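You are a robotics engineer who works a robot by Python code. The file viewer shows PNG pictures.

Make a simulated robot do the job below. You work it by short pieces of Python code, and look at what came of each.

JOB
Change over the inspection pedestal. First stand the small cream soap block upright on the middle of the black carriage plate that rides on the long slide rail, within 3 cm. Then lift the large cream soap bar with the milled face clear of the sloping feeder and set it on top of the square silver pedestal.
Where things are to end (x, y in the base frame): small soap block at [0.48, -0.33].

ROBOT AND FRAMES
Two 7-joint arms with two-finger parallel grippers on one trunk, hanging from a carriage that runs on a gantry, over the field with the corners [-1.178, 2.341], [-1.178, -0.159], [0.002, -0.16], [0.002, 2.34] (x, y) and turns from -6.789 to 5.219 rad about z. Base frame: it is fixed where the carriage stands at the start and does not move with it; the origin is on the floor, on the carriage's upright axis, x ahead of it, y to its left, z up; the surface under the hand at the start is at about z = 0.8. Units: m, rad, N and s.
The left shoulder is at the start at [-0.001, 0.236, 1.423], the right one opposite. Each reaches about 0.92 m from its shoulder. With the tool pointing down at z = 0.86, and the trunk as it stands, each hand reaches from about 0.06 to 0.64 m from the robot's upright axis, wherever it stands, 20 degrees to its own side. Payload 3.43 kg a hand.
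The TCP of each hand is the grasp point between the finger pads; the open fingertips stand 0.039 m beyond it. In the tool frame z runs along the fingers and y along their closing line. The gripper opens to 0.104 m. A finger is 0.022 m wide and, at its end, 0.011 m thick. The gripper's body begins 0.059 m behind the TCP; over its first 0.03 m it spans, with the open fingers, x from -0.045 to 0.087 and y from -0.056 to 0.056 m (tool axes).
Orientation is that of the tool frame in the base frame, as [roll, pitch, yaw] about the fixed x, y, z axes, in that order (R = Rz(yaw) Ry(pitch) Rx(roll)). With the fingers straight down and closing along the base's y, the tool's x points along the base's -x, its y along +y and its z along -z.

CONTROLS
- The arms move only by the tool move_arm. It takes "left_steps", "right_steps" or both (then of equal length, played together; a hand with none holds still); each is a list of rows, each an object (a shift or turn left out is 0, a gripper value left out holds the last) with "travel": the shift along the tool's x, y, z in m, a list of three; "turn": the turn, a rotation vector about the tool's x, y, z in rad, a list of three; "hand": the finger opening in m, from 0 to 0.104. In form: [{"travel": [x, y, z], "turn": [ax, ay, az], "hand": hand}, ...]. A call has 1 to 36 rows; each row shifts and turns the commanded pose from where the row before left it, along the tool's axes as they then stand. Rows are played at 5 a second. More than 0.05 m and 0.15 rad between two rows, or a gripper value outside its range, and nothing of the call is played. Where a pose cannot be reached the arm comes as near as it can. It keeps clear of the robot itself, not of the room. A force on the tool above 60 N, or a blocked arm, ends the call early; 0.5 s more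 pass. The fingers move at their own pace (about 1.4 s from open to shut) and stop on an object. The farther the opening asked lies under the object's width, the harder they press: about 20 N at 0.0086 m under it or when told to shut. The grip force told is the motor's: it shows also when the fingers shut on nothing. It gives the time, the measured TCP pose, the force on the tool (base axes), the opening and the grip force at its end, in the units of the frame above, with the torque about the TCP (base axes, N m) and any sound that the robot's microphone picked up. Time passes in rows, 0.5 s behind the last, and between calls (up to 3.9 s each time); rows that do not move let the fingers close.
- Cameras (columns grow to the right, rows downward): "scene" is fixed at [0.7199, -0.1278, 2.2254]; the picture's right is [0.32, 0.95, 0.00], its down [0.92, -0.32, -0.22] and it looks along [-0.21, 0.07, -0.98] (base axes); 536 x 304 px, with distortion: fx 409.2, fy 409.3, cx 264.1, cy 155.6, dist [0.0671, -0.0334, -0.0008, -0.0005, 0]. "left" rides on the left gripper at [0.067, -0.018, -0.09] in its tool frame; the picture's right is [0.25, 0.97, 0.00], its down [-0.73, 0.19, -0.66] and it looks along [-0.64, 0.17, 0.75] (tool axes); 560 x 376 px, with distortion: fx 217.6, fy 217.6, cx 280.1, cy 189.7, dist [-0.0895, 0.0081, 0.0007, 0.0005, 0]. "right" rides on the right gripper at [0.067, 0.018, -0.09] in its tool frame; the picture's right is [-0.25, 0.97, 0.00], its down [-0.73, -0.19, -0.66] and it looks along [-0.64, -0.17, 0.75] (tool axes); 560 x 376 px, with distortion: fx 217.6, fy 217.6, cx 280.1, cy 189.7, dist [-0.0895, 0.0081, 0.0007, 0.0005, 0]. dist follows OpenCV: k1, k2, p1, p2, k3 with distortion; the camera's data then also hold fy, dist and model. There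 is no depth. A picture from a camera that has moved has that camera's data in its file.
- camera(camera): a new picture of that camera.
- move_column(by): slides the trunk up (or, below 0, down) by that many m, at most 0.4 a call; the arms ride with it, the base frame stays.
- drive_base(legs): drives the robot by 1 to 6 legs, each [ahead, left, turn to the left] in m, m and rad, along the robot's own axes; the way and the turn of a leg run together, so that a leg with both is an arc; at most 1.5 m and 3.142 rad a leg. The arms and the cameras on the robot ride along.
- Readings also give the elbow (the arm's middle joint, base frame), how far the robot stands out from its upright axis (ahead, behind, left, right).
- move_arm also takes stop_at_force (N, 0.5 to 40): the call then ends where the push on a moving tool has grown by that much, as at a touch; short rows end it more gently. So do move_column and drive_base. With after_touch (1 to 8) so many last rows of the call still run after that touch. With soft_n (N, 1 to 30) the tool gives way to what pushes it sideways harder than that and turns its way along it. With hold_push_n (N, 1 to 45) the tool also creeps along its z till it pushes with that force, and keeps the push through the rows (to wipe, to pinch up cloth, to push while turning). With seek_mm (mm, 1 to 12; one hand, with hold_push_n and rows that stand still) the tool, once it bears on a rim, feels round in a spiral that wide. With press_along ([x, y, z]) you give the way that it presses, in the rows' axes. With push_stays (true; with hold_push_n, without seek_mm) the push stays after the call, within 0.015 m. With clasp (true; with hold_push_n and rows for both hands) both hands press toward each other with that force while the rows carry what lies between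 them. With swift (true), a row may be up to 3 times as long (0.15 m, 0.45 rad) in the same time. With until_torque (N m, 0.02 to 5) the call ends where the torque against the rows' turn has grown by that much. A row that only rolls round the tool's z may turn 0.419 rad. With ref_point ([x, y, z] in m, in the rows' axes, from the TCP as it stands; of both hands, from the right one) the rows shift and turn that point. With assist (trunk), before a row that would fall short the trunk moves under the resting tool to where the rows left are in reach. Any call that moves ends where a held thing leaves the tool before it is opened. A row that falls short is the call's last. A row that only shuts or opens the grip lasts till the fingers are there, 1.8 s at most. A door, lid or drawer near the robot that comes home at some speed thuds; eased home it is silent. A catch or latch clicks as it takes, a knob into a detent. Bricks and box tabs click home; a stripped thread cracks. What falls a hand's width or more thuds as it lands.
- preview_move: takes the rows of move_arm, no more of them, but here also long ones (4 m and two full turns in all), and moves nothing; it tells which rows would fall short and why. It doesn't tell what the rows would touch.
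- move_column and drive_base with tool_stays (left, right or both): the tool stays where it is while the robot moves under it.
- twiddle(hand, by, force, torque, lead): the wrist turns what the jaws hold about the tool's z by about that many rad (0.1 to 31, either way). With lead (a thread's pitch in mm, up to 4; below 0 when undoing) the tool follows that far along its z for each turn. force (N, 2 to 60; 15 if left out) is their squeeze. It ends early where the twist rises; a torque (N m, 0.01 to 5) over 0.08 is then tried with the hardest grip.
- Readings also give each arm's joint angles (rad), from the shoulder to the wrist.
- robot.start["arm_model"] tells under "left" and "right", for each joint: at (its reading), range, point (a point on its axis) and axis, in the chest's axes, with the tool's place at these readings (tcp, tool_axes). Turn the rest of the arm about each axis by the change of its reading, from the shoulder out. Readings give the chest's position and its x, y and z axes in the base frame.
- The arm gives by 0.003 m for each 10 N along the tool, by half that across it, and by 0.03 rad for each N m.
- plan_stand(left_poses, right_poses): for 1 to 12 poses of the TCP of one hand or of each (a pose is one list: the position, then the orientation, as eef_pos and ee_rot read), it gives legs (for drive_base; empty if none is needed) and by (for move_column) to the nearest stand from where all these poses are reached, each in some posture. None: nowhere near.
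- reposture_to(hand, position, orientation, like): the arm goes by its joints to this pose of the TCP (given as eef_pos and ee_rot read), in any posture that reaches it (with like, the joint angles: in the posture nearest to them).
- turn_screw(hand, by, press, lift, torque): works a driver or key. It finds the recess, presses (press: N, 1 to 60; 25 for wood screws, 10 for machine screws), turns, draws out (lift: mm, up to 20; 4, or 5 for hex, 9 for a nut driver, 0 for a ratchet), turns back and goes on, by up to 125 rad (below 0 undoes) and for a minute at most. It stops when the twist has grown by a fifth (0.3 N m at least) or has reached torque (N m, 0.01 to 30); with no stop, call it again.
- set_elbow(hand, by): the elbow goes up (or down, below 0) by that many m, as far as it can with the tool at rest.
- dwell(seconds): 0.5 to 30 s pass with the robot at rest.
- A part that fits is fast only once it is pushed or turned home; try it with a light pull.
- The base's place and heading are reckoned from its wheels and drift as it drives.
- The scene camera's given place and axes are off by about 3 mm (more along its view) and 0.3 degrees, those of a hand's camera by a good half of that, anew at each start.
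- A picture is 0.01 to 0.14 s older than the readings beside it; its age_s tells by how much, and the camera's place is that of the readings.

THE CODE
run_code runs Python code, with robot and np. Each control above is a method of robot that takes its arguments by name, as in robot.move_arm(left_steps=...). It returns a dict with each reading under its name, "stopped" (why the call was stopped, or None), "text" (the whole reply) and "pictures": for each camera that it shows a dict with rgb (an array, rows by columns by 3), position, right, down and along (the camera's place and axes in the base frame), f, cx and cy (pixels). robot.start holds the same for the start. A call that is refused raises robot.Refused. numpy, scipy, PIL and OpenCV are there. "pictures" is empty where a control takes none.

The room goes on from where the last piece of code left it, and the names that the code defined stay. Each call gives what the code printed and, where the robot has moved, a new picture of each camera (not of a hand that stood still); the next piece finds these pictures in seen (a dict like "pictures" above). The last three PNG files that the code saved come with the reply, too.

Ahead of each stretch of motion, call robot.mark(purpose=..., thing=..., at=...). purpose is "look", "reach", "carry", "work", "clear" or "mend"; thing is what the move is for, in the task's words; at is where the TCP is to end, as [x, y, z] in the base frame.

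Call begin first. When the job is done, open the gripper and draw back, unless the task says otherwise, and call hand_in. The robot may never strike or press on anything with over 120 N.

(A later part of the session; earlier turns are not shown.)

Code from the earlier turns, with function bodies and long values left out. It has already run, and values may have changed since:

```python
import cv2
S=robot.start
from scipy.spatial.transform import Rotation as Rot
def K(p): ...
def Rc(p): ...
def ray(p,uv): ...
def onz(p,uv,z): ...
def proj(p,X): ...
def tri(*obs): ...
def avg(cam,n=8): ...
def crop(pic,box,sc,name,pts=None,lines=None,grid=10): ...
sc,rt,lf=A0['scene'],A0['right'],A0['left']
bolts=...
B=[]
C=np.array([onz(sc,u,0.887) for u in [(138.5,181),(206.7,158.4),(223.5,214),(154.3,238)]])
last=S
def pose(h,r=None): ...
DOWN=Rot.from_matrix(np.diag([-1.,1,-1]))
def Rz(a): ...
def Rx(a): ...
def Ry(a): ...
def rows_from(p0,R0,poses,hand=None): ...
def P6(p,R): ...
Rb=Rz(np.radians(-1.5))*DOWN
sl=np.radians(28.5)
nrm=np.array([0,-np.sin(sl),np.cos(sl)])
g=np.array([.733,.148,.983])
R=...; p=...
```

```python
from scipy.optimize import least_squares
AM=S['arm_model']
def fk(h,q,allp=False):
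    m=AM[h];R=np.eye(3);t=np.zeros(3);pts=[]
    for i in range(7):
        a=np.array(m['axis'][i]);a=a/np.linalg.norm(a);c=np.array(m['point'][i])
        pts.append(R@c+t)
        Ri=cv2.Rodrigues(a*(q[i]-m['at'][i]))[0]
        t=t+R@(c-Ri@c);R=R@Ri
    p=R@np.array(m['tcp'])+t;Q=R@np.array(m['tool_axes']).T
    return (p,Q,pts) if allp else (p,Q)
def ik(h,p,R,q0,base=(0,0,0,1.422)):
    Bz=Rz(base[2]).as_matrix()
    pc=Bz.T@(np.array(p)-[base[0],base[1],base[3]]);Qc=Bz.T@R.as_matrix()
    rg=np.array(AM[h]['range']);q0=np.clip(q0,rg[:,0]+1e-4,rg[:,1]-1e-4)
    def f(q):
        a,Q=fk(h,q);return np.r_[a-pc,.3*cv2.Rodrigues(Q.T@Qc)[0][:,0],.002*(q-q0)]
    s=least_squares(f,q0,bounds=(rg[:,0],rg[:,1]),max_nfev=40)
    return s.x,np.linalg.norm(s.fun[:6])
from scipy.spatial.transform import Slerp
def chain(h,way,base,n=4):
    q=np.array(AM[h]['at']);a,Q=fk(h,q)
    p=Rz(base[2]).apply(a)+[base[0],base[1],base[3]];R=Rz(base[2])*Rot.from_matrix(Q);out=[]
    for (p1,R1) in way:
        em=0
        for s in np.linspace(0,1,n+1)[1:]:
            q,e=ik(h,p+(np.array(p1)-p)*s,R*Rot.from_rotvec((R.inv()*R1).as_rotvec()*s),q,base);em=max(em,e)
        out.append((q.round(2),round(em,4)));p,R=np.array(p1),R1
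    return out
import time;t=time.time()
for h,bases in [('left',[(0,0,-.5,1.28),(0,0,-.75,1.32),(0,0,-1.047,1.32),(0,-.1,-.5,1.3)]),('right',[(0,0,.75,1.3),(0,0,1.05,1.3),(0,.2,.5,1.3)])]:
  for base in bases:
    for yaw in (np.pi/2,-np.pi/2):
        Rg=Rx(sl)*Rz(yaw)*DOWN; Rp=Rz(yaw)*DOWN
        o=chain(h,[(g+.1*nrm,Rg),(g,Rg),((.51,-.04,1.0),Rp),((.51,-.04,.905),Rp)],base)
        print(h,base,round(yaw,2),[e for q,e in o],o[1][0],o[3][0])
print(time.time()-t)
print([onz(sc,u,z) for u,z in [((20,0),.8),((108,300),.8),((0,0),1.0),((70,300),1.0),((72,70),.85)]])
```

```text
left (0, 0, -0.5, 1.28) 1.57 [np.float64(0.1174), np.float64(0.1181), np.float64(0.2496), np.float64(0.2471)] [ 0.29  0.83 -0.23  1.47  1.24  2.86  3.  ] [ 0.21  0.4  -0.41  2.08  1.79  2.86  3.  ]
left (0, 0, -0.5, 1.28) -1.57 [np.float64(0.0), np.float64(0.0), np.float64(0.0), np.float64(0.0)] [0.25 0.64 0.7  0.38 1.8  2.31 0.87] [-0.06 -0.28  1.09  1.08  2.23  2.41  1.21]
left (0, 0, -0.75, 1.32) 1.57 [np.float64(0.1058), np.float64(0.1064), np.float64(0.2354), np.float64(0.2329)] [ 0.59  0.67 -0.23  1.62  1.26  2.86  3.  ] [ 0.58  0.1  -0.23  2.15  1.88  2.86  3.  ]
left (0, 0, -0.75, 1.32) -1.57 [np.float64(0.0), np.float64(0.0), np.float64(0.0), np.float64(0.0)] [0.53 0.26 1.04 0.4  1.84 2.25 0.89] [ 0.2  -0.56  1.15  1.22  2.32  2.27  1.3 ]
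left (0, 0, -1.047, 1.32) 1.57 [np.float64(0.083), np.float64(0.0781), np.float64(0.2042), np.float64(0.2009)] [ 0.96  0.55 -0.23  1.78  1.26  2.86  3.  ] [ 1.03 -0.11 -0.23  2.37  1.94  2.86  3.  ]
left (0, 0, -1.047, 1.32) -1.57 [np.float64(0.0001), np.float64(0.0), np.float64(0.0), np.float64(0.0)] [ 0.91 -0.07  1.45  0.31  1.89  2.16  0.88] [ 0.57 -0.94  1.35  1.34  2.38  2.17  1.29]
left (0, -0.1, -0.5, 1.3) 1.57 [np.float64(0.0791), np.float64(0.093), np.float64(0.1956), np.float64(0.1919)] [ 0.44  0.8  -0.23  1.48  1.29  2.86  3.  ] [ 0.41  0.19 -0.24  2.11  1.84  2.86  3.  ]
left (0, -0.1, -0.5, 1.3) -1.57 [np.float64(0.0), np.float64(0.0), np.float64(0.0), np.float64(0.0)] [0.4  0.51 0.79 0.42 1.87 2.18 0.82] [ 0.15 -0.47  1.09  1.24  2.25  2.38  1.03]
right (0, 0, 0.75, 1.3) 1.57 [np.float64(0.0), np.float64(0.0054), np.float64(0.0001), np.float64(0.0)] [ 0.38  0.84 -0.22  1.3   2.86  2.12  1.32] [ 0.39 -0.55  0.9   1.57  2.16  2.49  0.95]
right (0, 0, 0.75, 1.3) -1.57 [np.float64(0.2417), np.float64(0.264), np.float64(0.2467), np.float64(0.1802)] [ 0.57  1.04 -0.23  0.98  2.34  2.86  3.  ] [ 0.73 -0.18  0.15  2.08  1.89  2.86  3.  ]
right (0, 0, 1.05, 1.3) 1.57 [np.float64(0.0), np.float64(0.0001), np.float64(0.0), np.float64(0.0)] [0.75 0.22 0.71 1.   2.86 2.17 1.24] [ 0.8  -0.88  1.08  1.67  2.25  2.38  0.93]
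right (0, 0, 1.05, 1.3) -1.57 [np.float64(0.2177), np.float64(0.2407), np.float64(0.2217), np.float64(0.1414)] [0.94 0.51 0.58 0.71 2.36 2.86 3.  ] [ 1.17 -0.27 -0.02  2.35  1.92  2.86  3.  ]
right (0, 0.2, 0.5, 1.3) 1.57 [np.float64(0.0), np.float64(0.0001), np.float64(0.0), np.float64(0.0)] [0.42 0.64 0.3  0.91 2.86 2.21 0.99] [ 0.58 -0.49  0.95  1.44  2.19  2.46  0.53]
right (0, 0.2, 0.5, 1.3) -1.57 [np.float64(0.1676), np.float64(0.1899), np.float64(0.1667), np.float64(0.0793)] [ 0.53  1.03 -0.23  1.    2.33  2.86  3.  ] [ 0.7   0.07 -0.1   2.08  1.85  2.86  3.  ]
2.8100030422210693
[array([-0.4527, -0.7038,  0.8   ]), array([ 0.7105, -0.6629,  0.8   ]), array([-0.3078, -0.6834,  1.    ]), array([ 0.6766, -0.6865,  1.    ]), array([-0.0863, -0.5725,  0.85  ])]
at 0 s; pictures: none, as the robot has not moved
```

```python
from math import comb
def bez(ctrl,t):
    c=np.array(ctrl,float);n=len(c)-1
    return sum(comb(n,i)*((1-t)**(n-i)*t**i)[:,None]*c[i] for i in range(n+1))
def curve(ctrl,R0,R1,step=.038,astep=.12,rs=(0,1),nmin=3):
    t=np.linspace(0,1,400);P=bez(ctrl,t);L=np.r_[0,np.cumsum(np.linalg.norm(np.diff(P,axis=0),axis=1))]
    rv=(R0.inv()*R1).as_rotvec()
    for n in range(nmin,37):
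        u=np.linspace(0,1,n+1);s=.25*u+.75*(.5-.5*np.cos(np.pi*u))
        pts=np.array([np.interp(s*L[-1],L,P[:,k]) for k in range(3)]).T
        if rs==(0,1): w=s
        else:
            w=np.clip((u-rs[0])/(rs[1]-rs[0]),0,1);w=.25*w+.75*(.5-.5*np.cos(np.pi*w))
        if np.diff(s).max()*L[-1]<=step and np.diff(w).max()*np.linalg.norm(rv)<=astep: break
    return [(pts[i],R0*Rot.from_rotvec(rv*w[i])) for i in range(1,n+1)]
def show(r,h):
    print({k:r[k] for k in ['stopped','time']+[h+'_'+a for a in ['eef_pos','ee_rot','force','moment','gripper_width','finger_force','joint angles']]+['chest position']})
def go(h,poses,hand=None,extra=[],**kw):
    global last
    p,R=pose(h)
    last=robot.move_arm(**{h+'_steps':rows_from(p,R,poses,hand)+extra},**kw);show(last,h);return last
p,R=pose('right')
robot.mark(purpose='reach',thing='small cream soap block',at=[.5,-.041,.897])
r=go('right',curve([p,(.49,-.06,1.12),(.5,-.041,.985)],R,Rb))
R1=avg('right',5)
def box(c,dim,Rm):
    V=np.array([[x,y,z] for x in(-.5,.5) for y in(-.5,.5) for z in(-.5,.5)])*dim;W=Rm.apply(V)+c
    return [(W[i],W[j]) for i in range(8) for j in range(i) if bin(i^j).count('1')==1]
crop(R1,(190,80,350,220),7,'a.png',lines=box(np.array([.5,-.0407,.876]),(.028,.048,.066),Rz(np.radians(-1.5))))
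```

```text
{'stopped': None, 'time': 2.8, 'right_eef_pos': [0.4984, -0.0397, 0.9853], 'right_ee_rot': [3.141, -0.008, 3.115], 'right_force': [0.0, -0.5, -0.3], 'right_moment': [0.01, -0.03, -0.01], 'right_gripper_width': 0.104, 'right_finger_force': 0.1, 'right_joint angles': [-0.372, 0.141, 0.62, 0.981, 2.381, 2.178, 2.78], 'chest position': [-0.0004, 0.0002, 1.4218]}
at 3 s; pictures: scene, right, a.png
```

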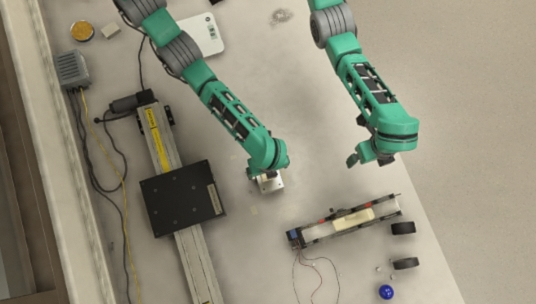

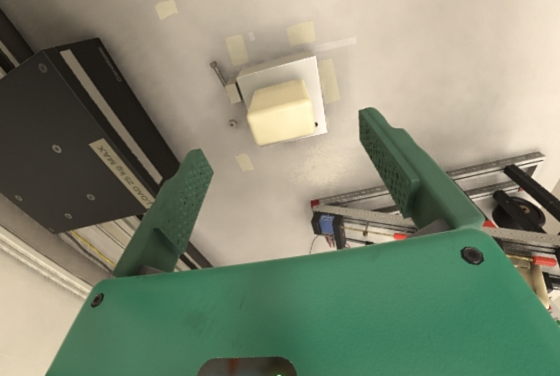

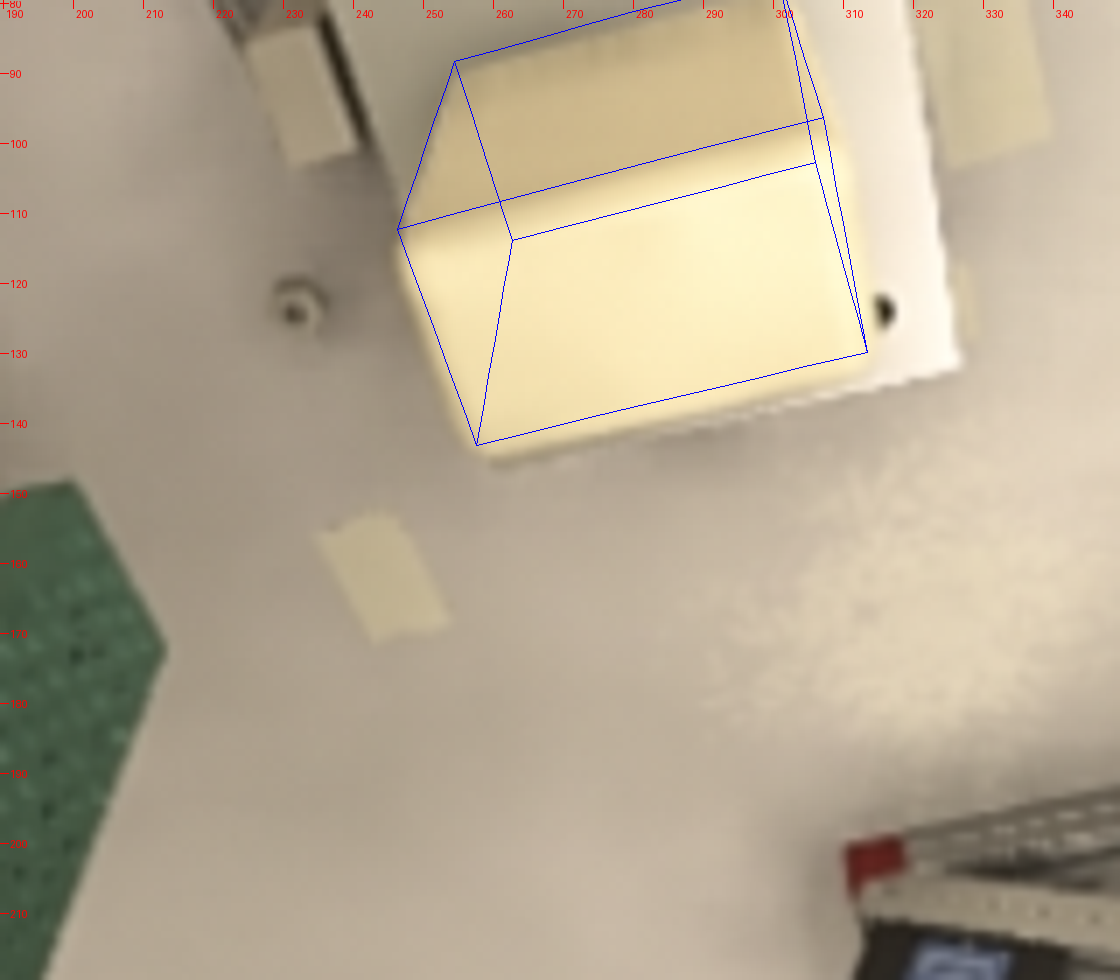

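```python
r=go('right',curve([pose('right')[0],(.501,-.040,.897)],pose('right')[1],Rb,step=.025),hand=.078,extra=[{'hand':.038}])
R2=avg('right',3)
crop(R1,(205,40,345,160),8,'a.png')
```

```text
{'stopped': None, 'time': 5.3, 'right_eef_pos': [0.5027, -0.04, 0.8964], 'right_ee_rot': [-3.141, 0.007, 3.114], 'right_force': [-0.5, -1.1, 0.1], 'right_moment': [0.0, -0.01, 0.01], 'right_gripper_width': 0.0521, 'right_finger_force': 19.9, 'right_joint angles': [-0.372, 0.218, 0.426, 0.902, 2.545, 1.868, 2.946], 'chest position': [-0.0004, 0.0002, 1.4217]}
at 5 s; pictures: scene, right, a.png
```

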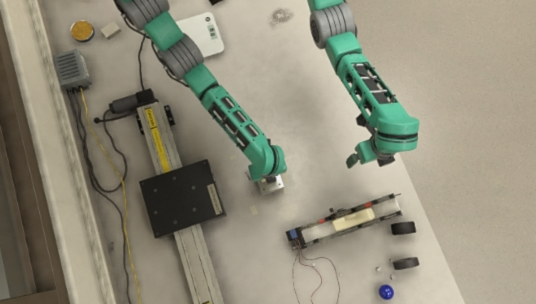

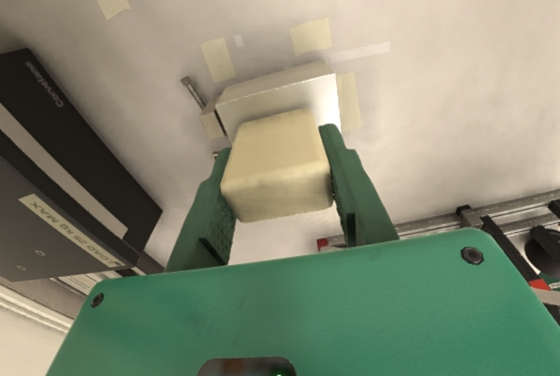

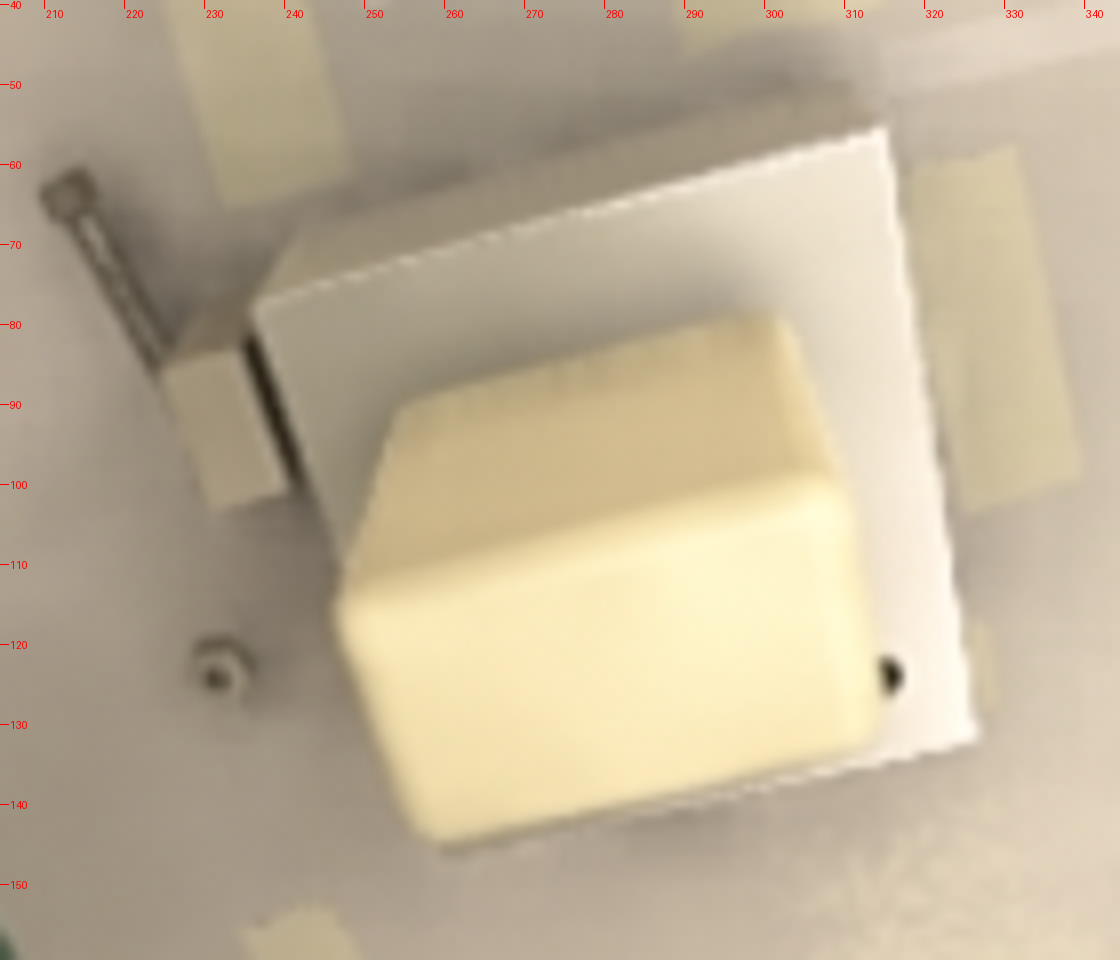

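```python
for n,a,b,c in [('nr',(253.8,170.6),(367.4,68.8),(235.7,77.6)),('nl',(276.2,163.6),(411.8,60.5),(315.2,55.2)),('fl',(283.8,186.3),(407.3,104),(327,132))]:
    print(n,tri((rt,b),(R1,c)),tri((sc,a),(rt,b),(R1,c))[0])
p,R=pose('right')
robot.mark(purpose='carry',thing='small cream soap block',at=[.482,-.331,.94])
r=go('right',curve([p,p+[0,0,.145],(.482,-.331,1.05),(.482,-.331,.951)],R,R))
if r['stopped'] is None:
    p,R=pose('right')
    r=go('right',[(p+[0,0,-.002*i],R) for i in range(1,11)],stop_at_force=3)
    print(r['text'])
```

```text
nr (array([ 0.4709, -0.0798,  0.8384]), [array([ 0. , -0.1]), array([0. , 0.2])]) [ 0.4688 -0.0794  0.8436]
nl (array([0.4737, 0.0016, 0.8366]), [array([ 0. , -0.1]), array([-0. ,  0.2])]) [0.471  0.0006 0.8439]
fl (array([ 0.5566, -0.0005,  0.8373]), [array([0.1, 0.3]), array([-0.2, -0.5])]) [ 0.5528 -0.0011  0.8436]
{'stopped': None, 'time': 8.8, 'right_eef_pos': [0.4812, -0.3311, 0.9506], 'right_ee_rot': [-3.141, 0.007, 3.114], 'right_force': [-0.7, -0.4, -0.8], 'right_moment': [0.0, -0.03, -0.02], 'right_gripper_width': 0.0521, 'right_finger_force': 19.5, 'right_joint angles': [0.194, -0.049, 0.641, 1.114, 2.428, 2.098, 2.26], 'chest position': [-0.0011, -0.0009, 1.4259]}
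{'stopped': "stopped in row 10 (right hand): the force on the tool changed by as much as was asked; the commanded pose now lies on the row's line, as far along as the tool got", 'time': 11.3, 'right_eef_pos': [0.4838, -0.3319, 0.9359], 'right_ee_rot': [-3.141, 0.007, 3.114], 'right_force': [0.4, -0.3, 0.2], 'right_moment': [0.02, -0.01, 0.01], 'right_gripper_width': 0.0521, 'right_finger_force': 19.6, 'right_joint angles': [0.195, -0.035, 0.609, 1.1, 2.454, 2.051, 2.285], 'chest position': [-0.0009, -0.001, 1.4258]}
time: 11.3
left_eef_pos: [0.5869, 0.2217, 1.1595]
left_ee_rot: [-3.141, 0.0, -3.141]
left_force: [0.6, 0.4, -0.5]
left_moment: [0.02, 0.0, 0.01]
left_gripper_width: 0.1039
left_finger_force: 0.0
left_joint angles: [-0.024, 0.529, 0.464, 1.065, 1.854, 2.852, 1.878]
left_elbow: [0.2377, 0.2317, 1.2283]
right_eef_pos: [0.4838, -0.3319, 0.9359]
right_ee_rot: [-3.141, 0.007, 3.114]
right_force: [0.4, -0.3, 0.2]
right_moment: [0.02, -0.01, 0.01]
right_gripper_width: 0.0521
right_finger_force: 19.6
right_joint angles: [0.195, -0.035, 0.609, 1.1, 2.454, 2.051, 2.285]
right_elbow: [0.1093, -0.2575, 1.1492]
right joints allow a turn about the tool's z of: [0.698, -5.411]
trunk travel left (down, up): [-0.44, 0.2]
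robot x, y, heading: [0.0037, -0.0035, -0.002]
stands out: [0.646, 0.094, 0.309, 0.394]
chest position: [-0.0009, -0.001, 1.4258]
chest axes: [[1.0, 0.0, 0.0], [0.0, 1.0, 0.0], [0.0, 0.0, 1.0]]
stopped in row 10 (right hand): the force on the tool changed by as much as was asked; the commanded pose now lies on the row's line, as far along as the tool got
at 11 s; pictures: scene, right
```

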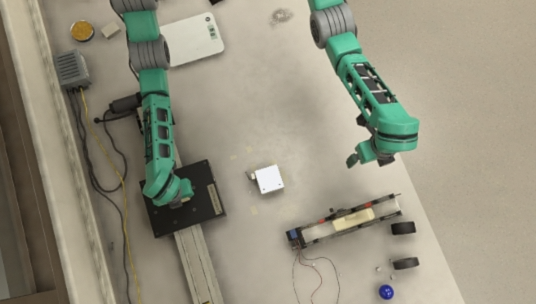

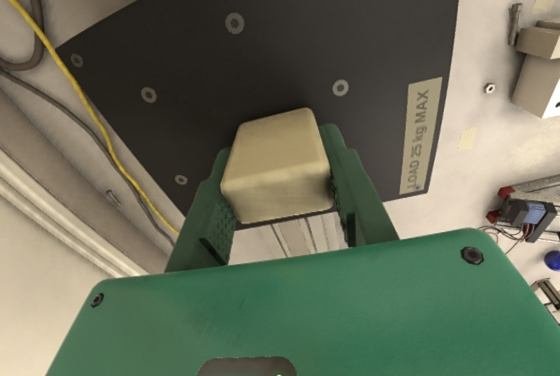

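```python
R3=seen['right']
print([tri((rt,bolts[i][1]),(R3,u))[0] for i,u in [(0,(234.5,22.5)),(1,(340,87.5)),(5,(149,94.5)),(4,(180.5,179.5))]])
p,R=pose('right')
robot.mark(purpose='clear',thing='small cream soap block',at=[.43,-.25,1.16])
rows=[{'hand':.08}]+rows_from(p,R,curve([p,p+[0,0,.16],(.43,-.25,1.16)],R,R))
last=robot.move_arm(right_steps=rows);show(last,'right')
S4=avg('scene');R4=avg('right',5)
crop(S4,(130,150,300,245),7,'a.png')
```

```text
[array([ 0.412 , -0.3385,  0.8867]), array([ 0.4624, -0.2888,  0.8851]), array([ 0.4323, -0.4141,  0.8742]), array([ 0.5013, -0.4298,  0.8804])]
{'stopped': None, 'time': 14.6, 'right_eef_pos': [0.4281, -0.2487, 1.1624], 'right_ee_rot': [-3.141, 0.007, 3.114], 'right_force': [0.1, -0.6, -0.6], 'right_moment': [-0.02, -0.02, 0.01], 'right_gripper_width': 0.0802, 'right_finger_force': 0.1, 'right_joint angles': [0.03, -0.515, 1.52, 1.047, 1.899, 2.805, 1.895], 'chest position': [-0.0007, 0.0008, 1.4306]}
at 15 s; pictures: scene, right, a.png
```

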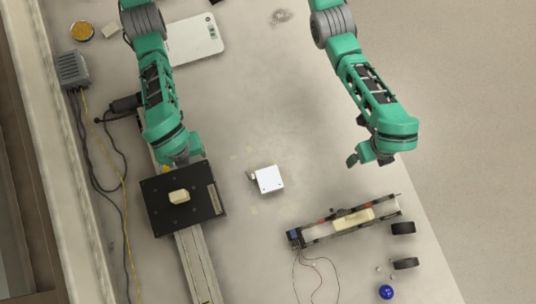

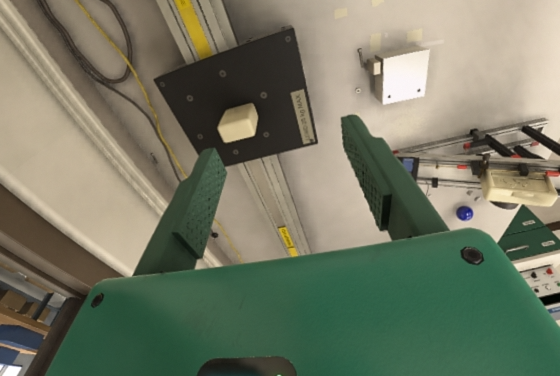

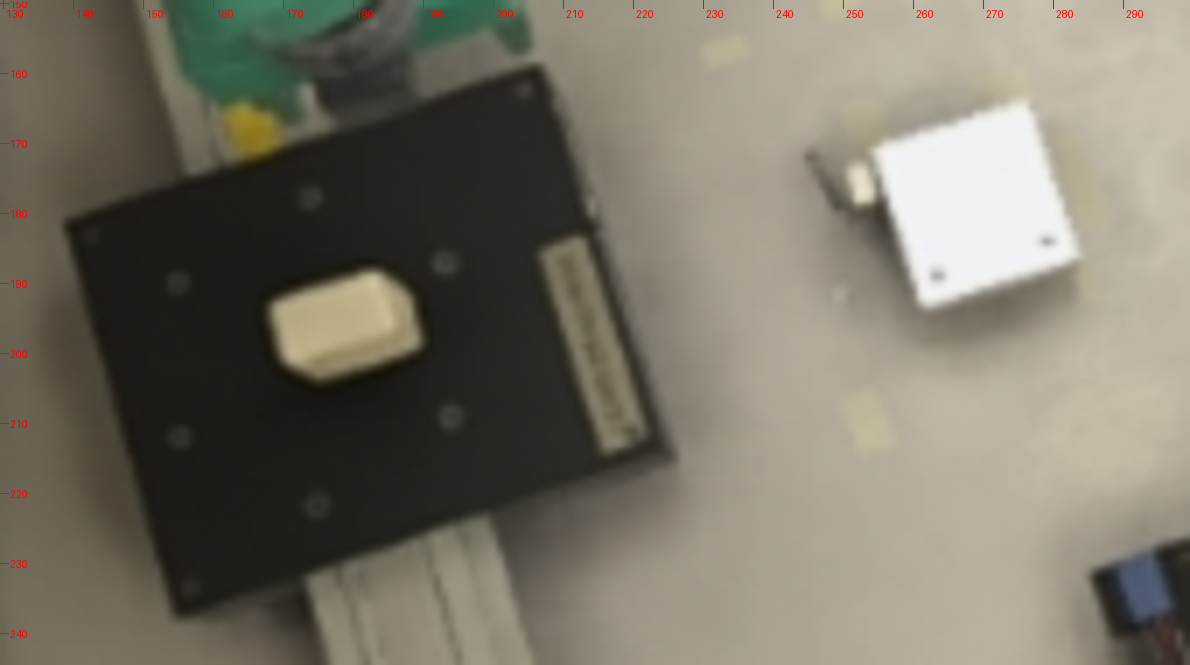

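```python
print('block top',onz(sc,(176.5,194.7),.951))
crop(R4,(460,140,560,220),12,'a.png')
crop(R4,(380,100,560,230),7,'b.png')
crop(R1,(420,140,560,330),6,'c.png')
yaw=-np.pi/2
Rg=Rx(sl)*Rz(yaw)*DOWN; Rp=Rz(yaw)*DOWN
for base in [(0,0,-.6,1.43),(0,0,-.75,1.43),(0,0,-.9,1.43),(0,0,-.6,1.33),(0,0,-.7,1.33),(0,-.1,-.6,1.43),(0,-.1,-.75,1.43),(0,-.1,-.6,1.33)]:
    o=chain('left',[(g+.1*nrm,Rg),(g-.005*nrm,Rg),(g+.1*nrm,Rg),((.51,-.04,1.0),Rp),((.51,-.04,.905),Rp),((.51,-.04,1.05),Rp)],base)
    sh=Rz(base[2]).apply([0,.236,0])+[base[0],base[1],base[3]]
    print(base,[float(e) for q,e in o],o[1][0],o[4][0],round(np.linalg.norm(g+.21*nrm-sh),3))
```

```text
block top [ 0.4805 -0.3339  0.951 ]
(0, 0, -0.6, 1.43) [0.0, 0.0, 0.0, 0.0, 0.0, 0.0] [0.36 0.61 0.32 0.57 2.   1.99 1.16] [ 0.04 -0.14  0.47  1.32  2.47  2.02  1.46] 0.671
(0, 0, -0.75, 1.43) [0.0, 0.0, 0.0, 0.0, 0.0, 0.0] [0.54 0.36 0.58 0.6  1.98 2.02 1.1 ] [ 0.2  -0.32  0.6   1.35  2.48  2.01  1.45] 0.642
(0, 0, -0.9, 1.43) [0.0, 0.0, 0.0, 0.0, 0.0, 0.0] [0.72 0.16 0.82 0.57 1.99 2.01 1.07] [ 0.38 -0.53  0.81  1.33  2.5   1.96  1.45] 0.616
(0, 0, -0.6, 1.33) [0.0, 0.0, 0.0, 0.0, 0.0, 0.0] [0.36 0.48 0.71 0.49 1.85 2.23 0.93] [ 0.04 -0.28  0.81  1.31  2.28  2.33  1.26] 0.639
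(0, 0, -0.7, 1.33) [0.0, 0.0, 0.0, 0.0, 0.0, 0.0] [0.48 0.33 0.92 0.44 1.85 2.23 0.92] [ 0.15 -0.47  1.04  1.23  2.32  2.26  1.31] 0.618
(0, -0.1, -0.6, 1.43) [0.0, 0.0, 0.0, 0.0, 0.0, 0.0] [0.52 0.47 0.48 0.56 2.04 1.9  1.05] [ 0.26 -0.36  0.62  1.37  2.48  2.01  1.25] 0.656
(0, -0.1, -0.75, 1.43) [0.0, 0.0, 0.0, 0.0, 0.0, 0.0] [0.71 0.27 0.7  0.58 2.03 1.91 1.  ] [ 0.44 -0.56  0.8   1.36  2.5   1.96  1.24] 0.63
(0, -0.1, -0.6, 1.33) [0.0, 0.0, 0.0, 0.0, 0.0, 0.0] [0.52 0.37 0.86 0.45 1.91 2.12 0.86] [ 0.26 -0.54  1.03  1.32  2.32  2.28  1.09] 0.623
at 15 s; pictures: a.png, b.png, c.png
```

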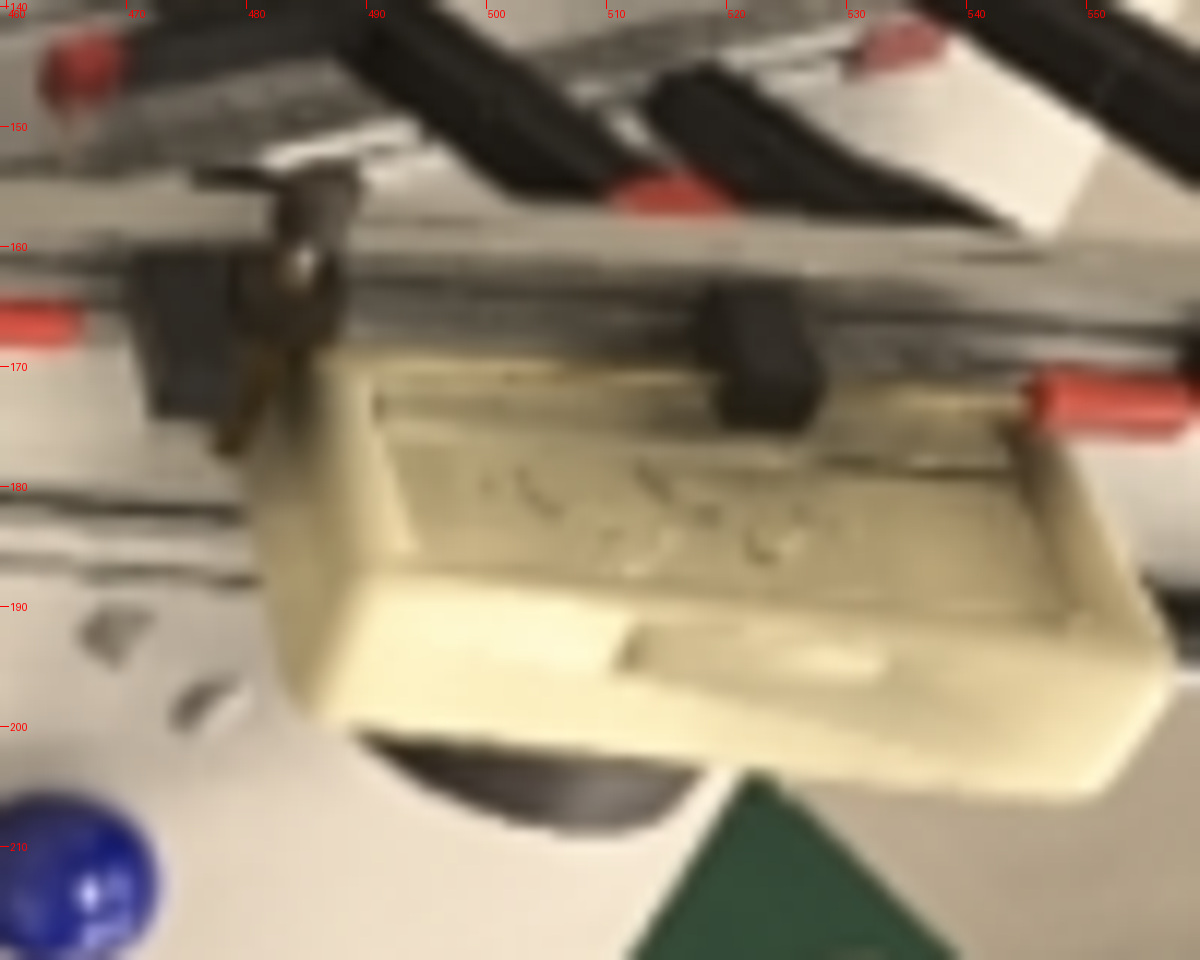

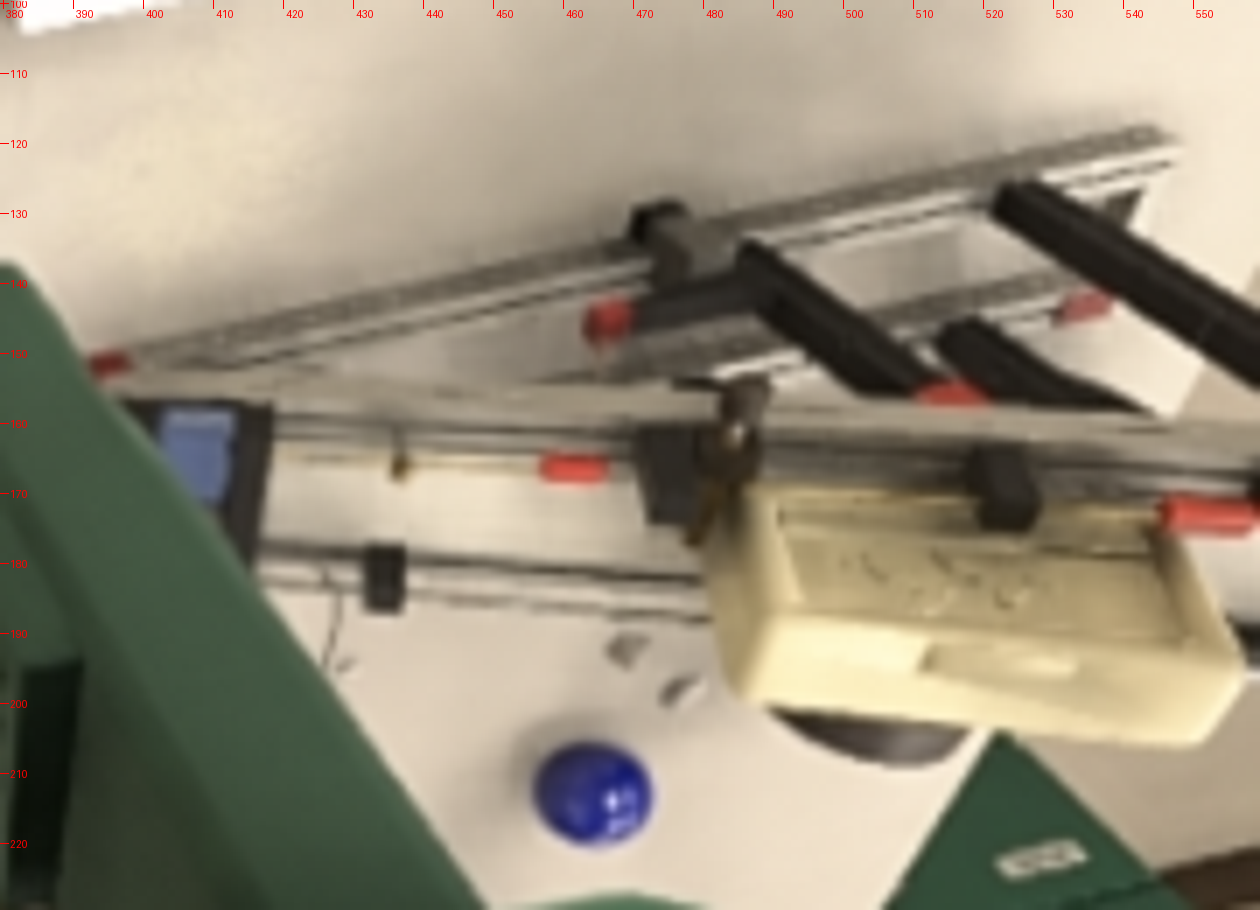

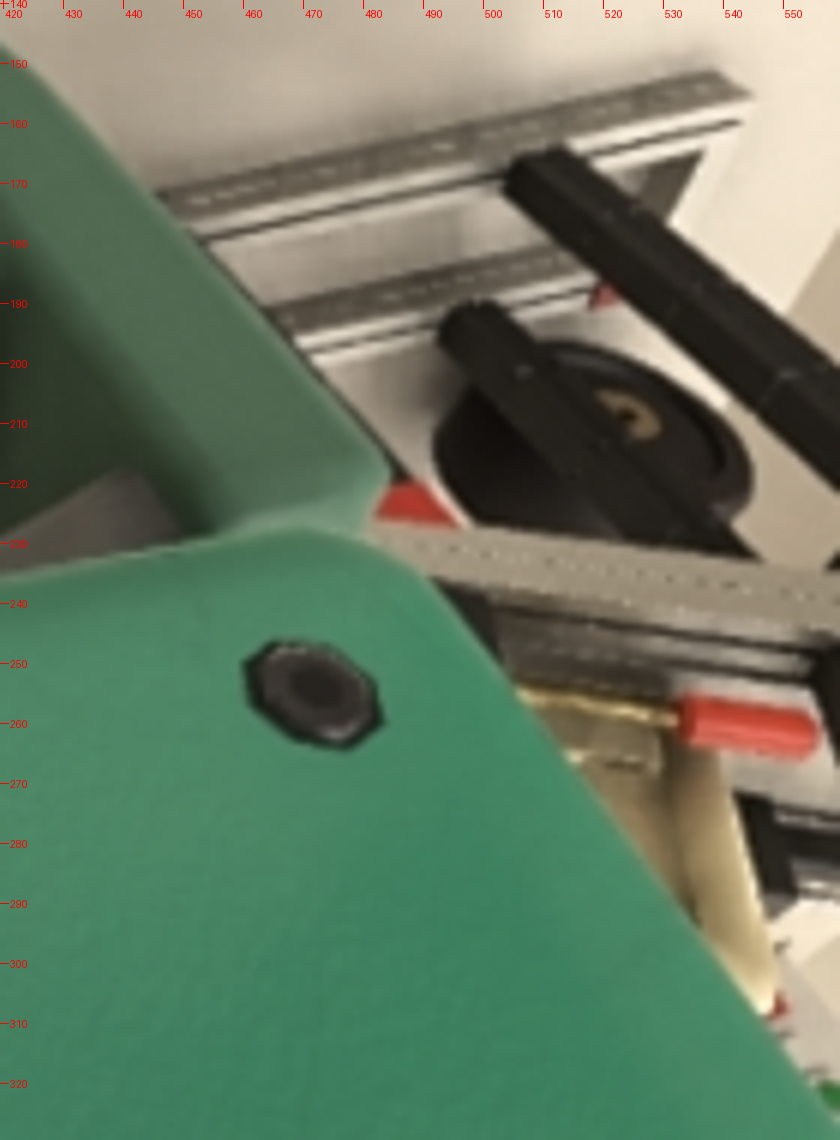

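```python
L4=avg('left',5)
robot.mark(purpose='reach',thing='large cream soap bar',at=[.732,.143,.993])
last=robot.drive_base(legs=[[0,0,-.75]],tool_stays='left');print(last['text'])
L5=avg('left',5)
crop(L4,(110,60,350,240),5,'a.png',grid=20);crop(L5,(110,60,350,240),5,'b.png',grid=20)
```

```text
time: 21.2
left_eef_pos: [0.5896, 0.2157, 1.1585]
left_ee_rot: [3.141, 0.002, 3.127]
left_force: [-0.3, 0.7, 0.1]
left_moment: [0.03, -0.01, 0.02]
left_gripper_width: 0.1039
left_finger_force: 0.2
left_joint angles: [0.864, -0.482, 1.463, 1.084, 1.833, 2.876, 1.714]
left_elbow: [0.2419, 0.1787, 1.2274]
right_eef_pos: [0.1382, -0.4767, 1.1607]
right_ee_rot: [3.141, 0.006, 2.352]
right_force: [0.1, -0.4, 0.6]
right_moment: [-0.01, -0.02, -0.02]
right_gripper_width: 0.0802
right_finger_force: 0.1
right_joint angles: [0.031, -0.513, 1.52, 1.047, 1.897, 2.806, 1.895]
right_elbow: [-0.1056, -0.2239, 1.2338]
trunk travel left (down, up): [-0.443, 0.197]
robot x, y, heading: [-0.0023, 0.0024, -0.763]
stands out: [0.486, 0.153, 0.624, 0.309]
chest position: [-0.0007, 0.0008, 1.4306]
chest axes: [[0.7242, -0.6896, 0.0], [0.6896, 0.7242, 0.0], [0.0, -0.0001, 1.0]]
at 21 s; pictures: scene, right, left, a.png, b.png
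```

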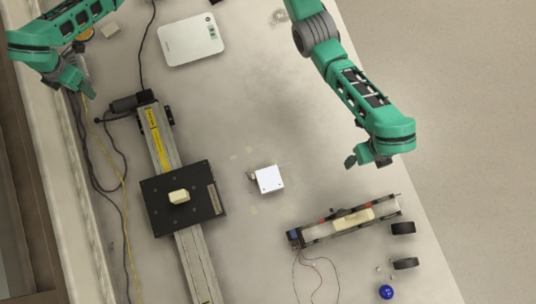

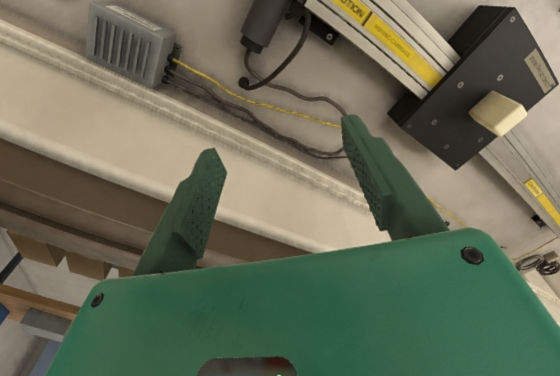

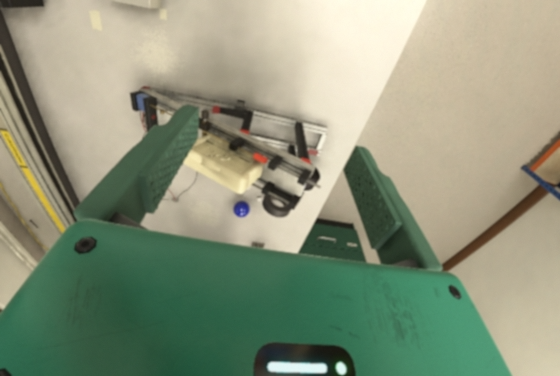

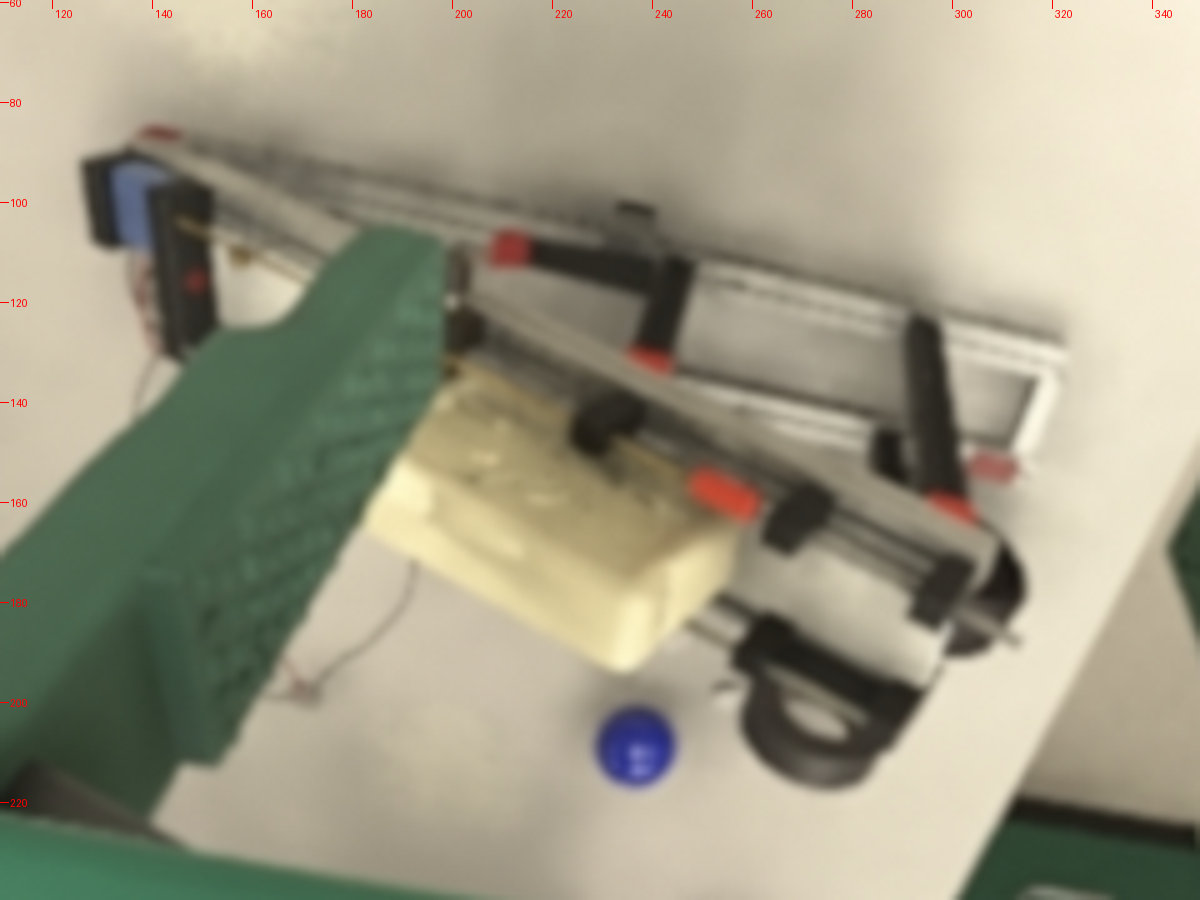

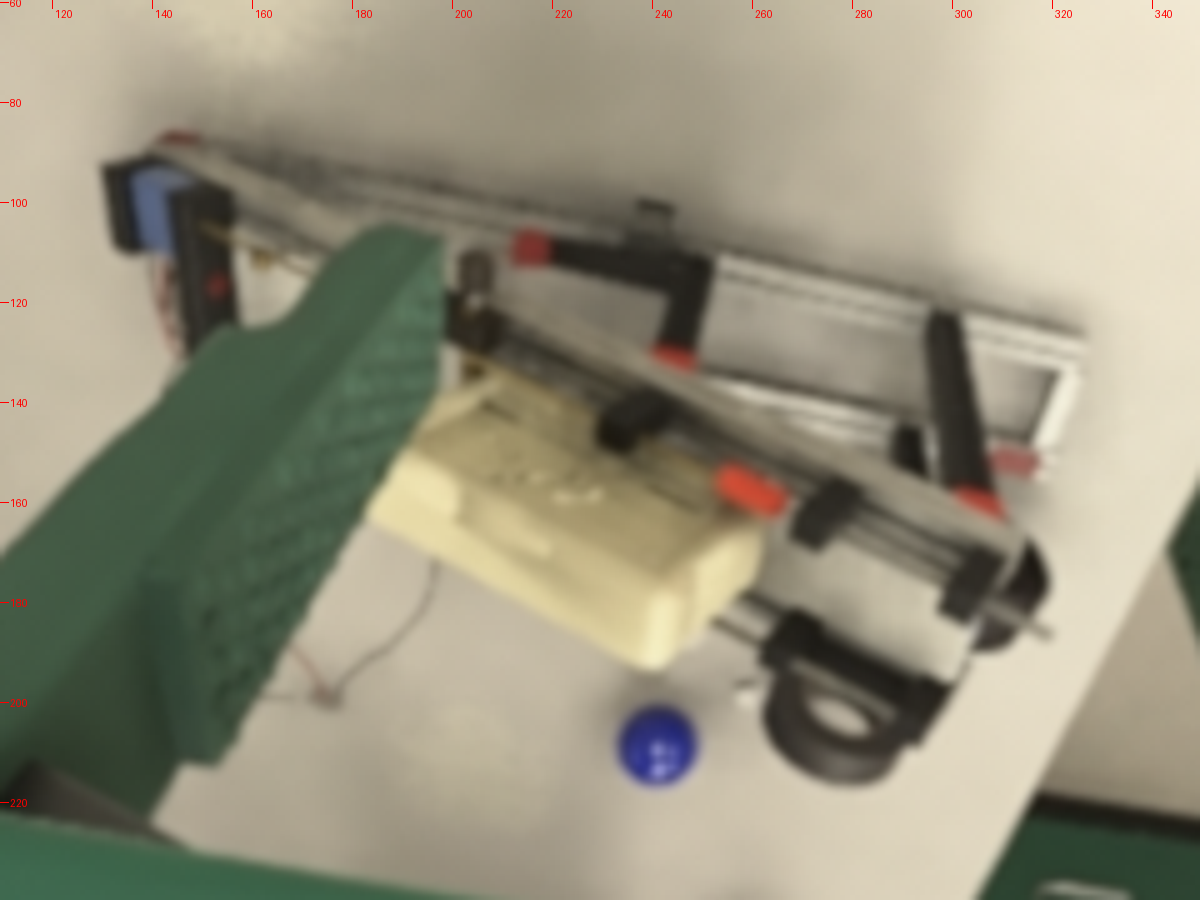

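```python
print(onz(L4,(254,157.9),.9675),onz(L5,(259.7,157.2),.9675));print(onz(L4,(236.8,208.6),.8228),onz(L5,(241,208.4),.8228))
for n,o in [('lo near',[(sc,(331.7,221)),(R4,(490,187))]),('lo far',[(sc,(335.3,231)),(R4,(485.5,200))]),('hi near',[(sc,(370.5,207)),(R4,(557,194))]),('hi far',[(sc,(374.5,217)),(R4,(551,206))]),
  ('red1',[(sc,(321.2,220.5)),(R4,(461.5,166.4))]),('red2',[(sc,(367.8,204)),(R4,(552,173.2))]),('brass',[(L5,(161.8,111)),(R4,(436.7,166.3))])]:
    print(n,*tri(*o))
p,R=pose('left')
g=np.array([.732,.148,.983])
pre=g+.08*nrm
path=curve([p,(.70,.13,1.13),pre],R,Rg,step=.03,astep=.13)
print(len(path),robot.preview_move(left_steps=rows_from(p,R,path+[(g,Rg)]))['text'])
```

```text
[0.7038 0.2116 0.9675] [0.7029 0.2119 0.9675]
[0.9772 0.1984 0.8228] [0.9763 0.1972 0.8228]
lo near [0.7139 0.0919 0.9588] [array([-0.2,  0.3]), array([ 0.6, -0.3])]
lo far [0.7454 0.0904 0.9632] [array([-0.2,  0.4]), array([ 0.7, -0.3])]
hi near [0.7174 0.2021 1.0045] [array([-1.1,  2.3]), array([ 4.7, -2.1])]
hi far [0.7474 0.2017 1.0078] [array([-1.,  2.]), array([ 3.9, -1.7])]
red1 [0.702  0.0702 0.8977] [array([-0.4,  0.6]), array([ 1.2, -0.6])]
red2 [0.7028 0.2117 0.9676] [array([-0.4,  0.9]), array([ 1.7, -0.9])]
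brass [0.707  0.0271 0.8761] [array([-0.2,  0.4]), array([ 0.1, -0.3])]
18 every row is in reach
at 21 s; pictures: scene
```

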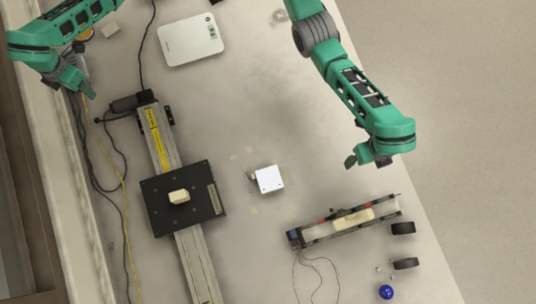

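```python
sl=np.radians(26.4);nrm=np.array([0,-np.sin(sl),np.cos(sl)]);up=np.array([0,np.cos(sl),np.sin(sl)])
Rg=Rx(sl)*Rz(-np.pi/2)*DOWN
g=np.array([.731,.146,.985]);pre=g+.075*nrm
p,R=pose('left')
path=curve([p,(.70,.13,1.13),pre],R,Rg,step=.03,astep=.13)
r=go('left',path,hand=.075)
L6=avg('left',8)
crop(L6,(170,40,400,260),5,'a.png',grid=20)
crop(L6,(170,40,400,260),5,'b.png',grid=20,lines=box(g-.032*nrm,(.032,.12,.064),Rx(sl)))
print(pre,Rg.as_euler('xyz'))
```

```text
{'stopped': None, 'time': 25.3, 'left_eef_pos': [0.7318, 0.113, 1.0534], 'left_ee_rot': [-3.139, -0.461, 1.571], 'left_force': [-1.1, -0.2, 0.2], 'left_moment': [-0.03, -0.04, -0.02], 'left_gripper_width': 0.0749, 'left_finger_force': 0.0, 'left_joint angles': [0.497, 0.293, 0.93, 0.415, 1.929, 2.176, 1.016], 'chest position': [-0.0005, 0.0009, 1.4327]}
[0.731  0.1127 1.0522] [ 3.1416 -0.4608  1.5708]
at 25 s; pictures: scene, left, a.png, b.png
```

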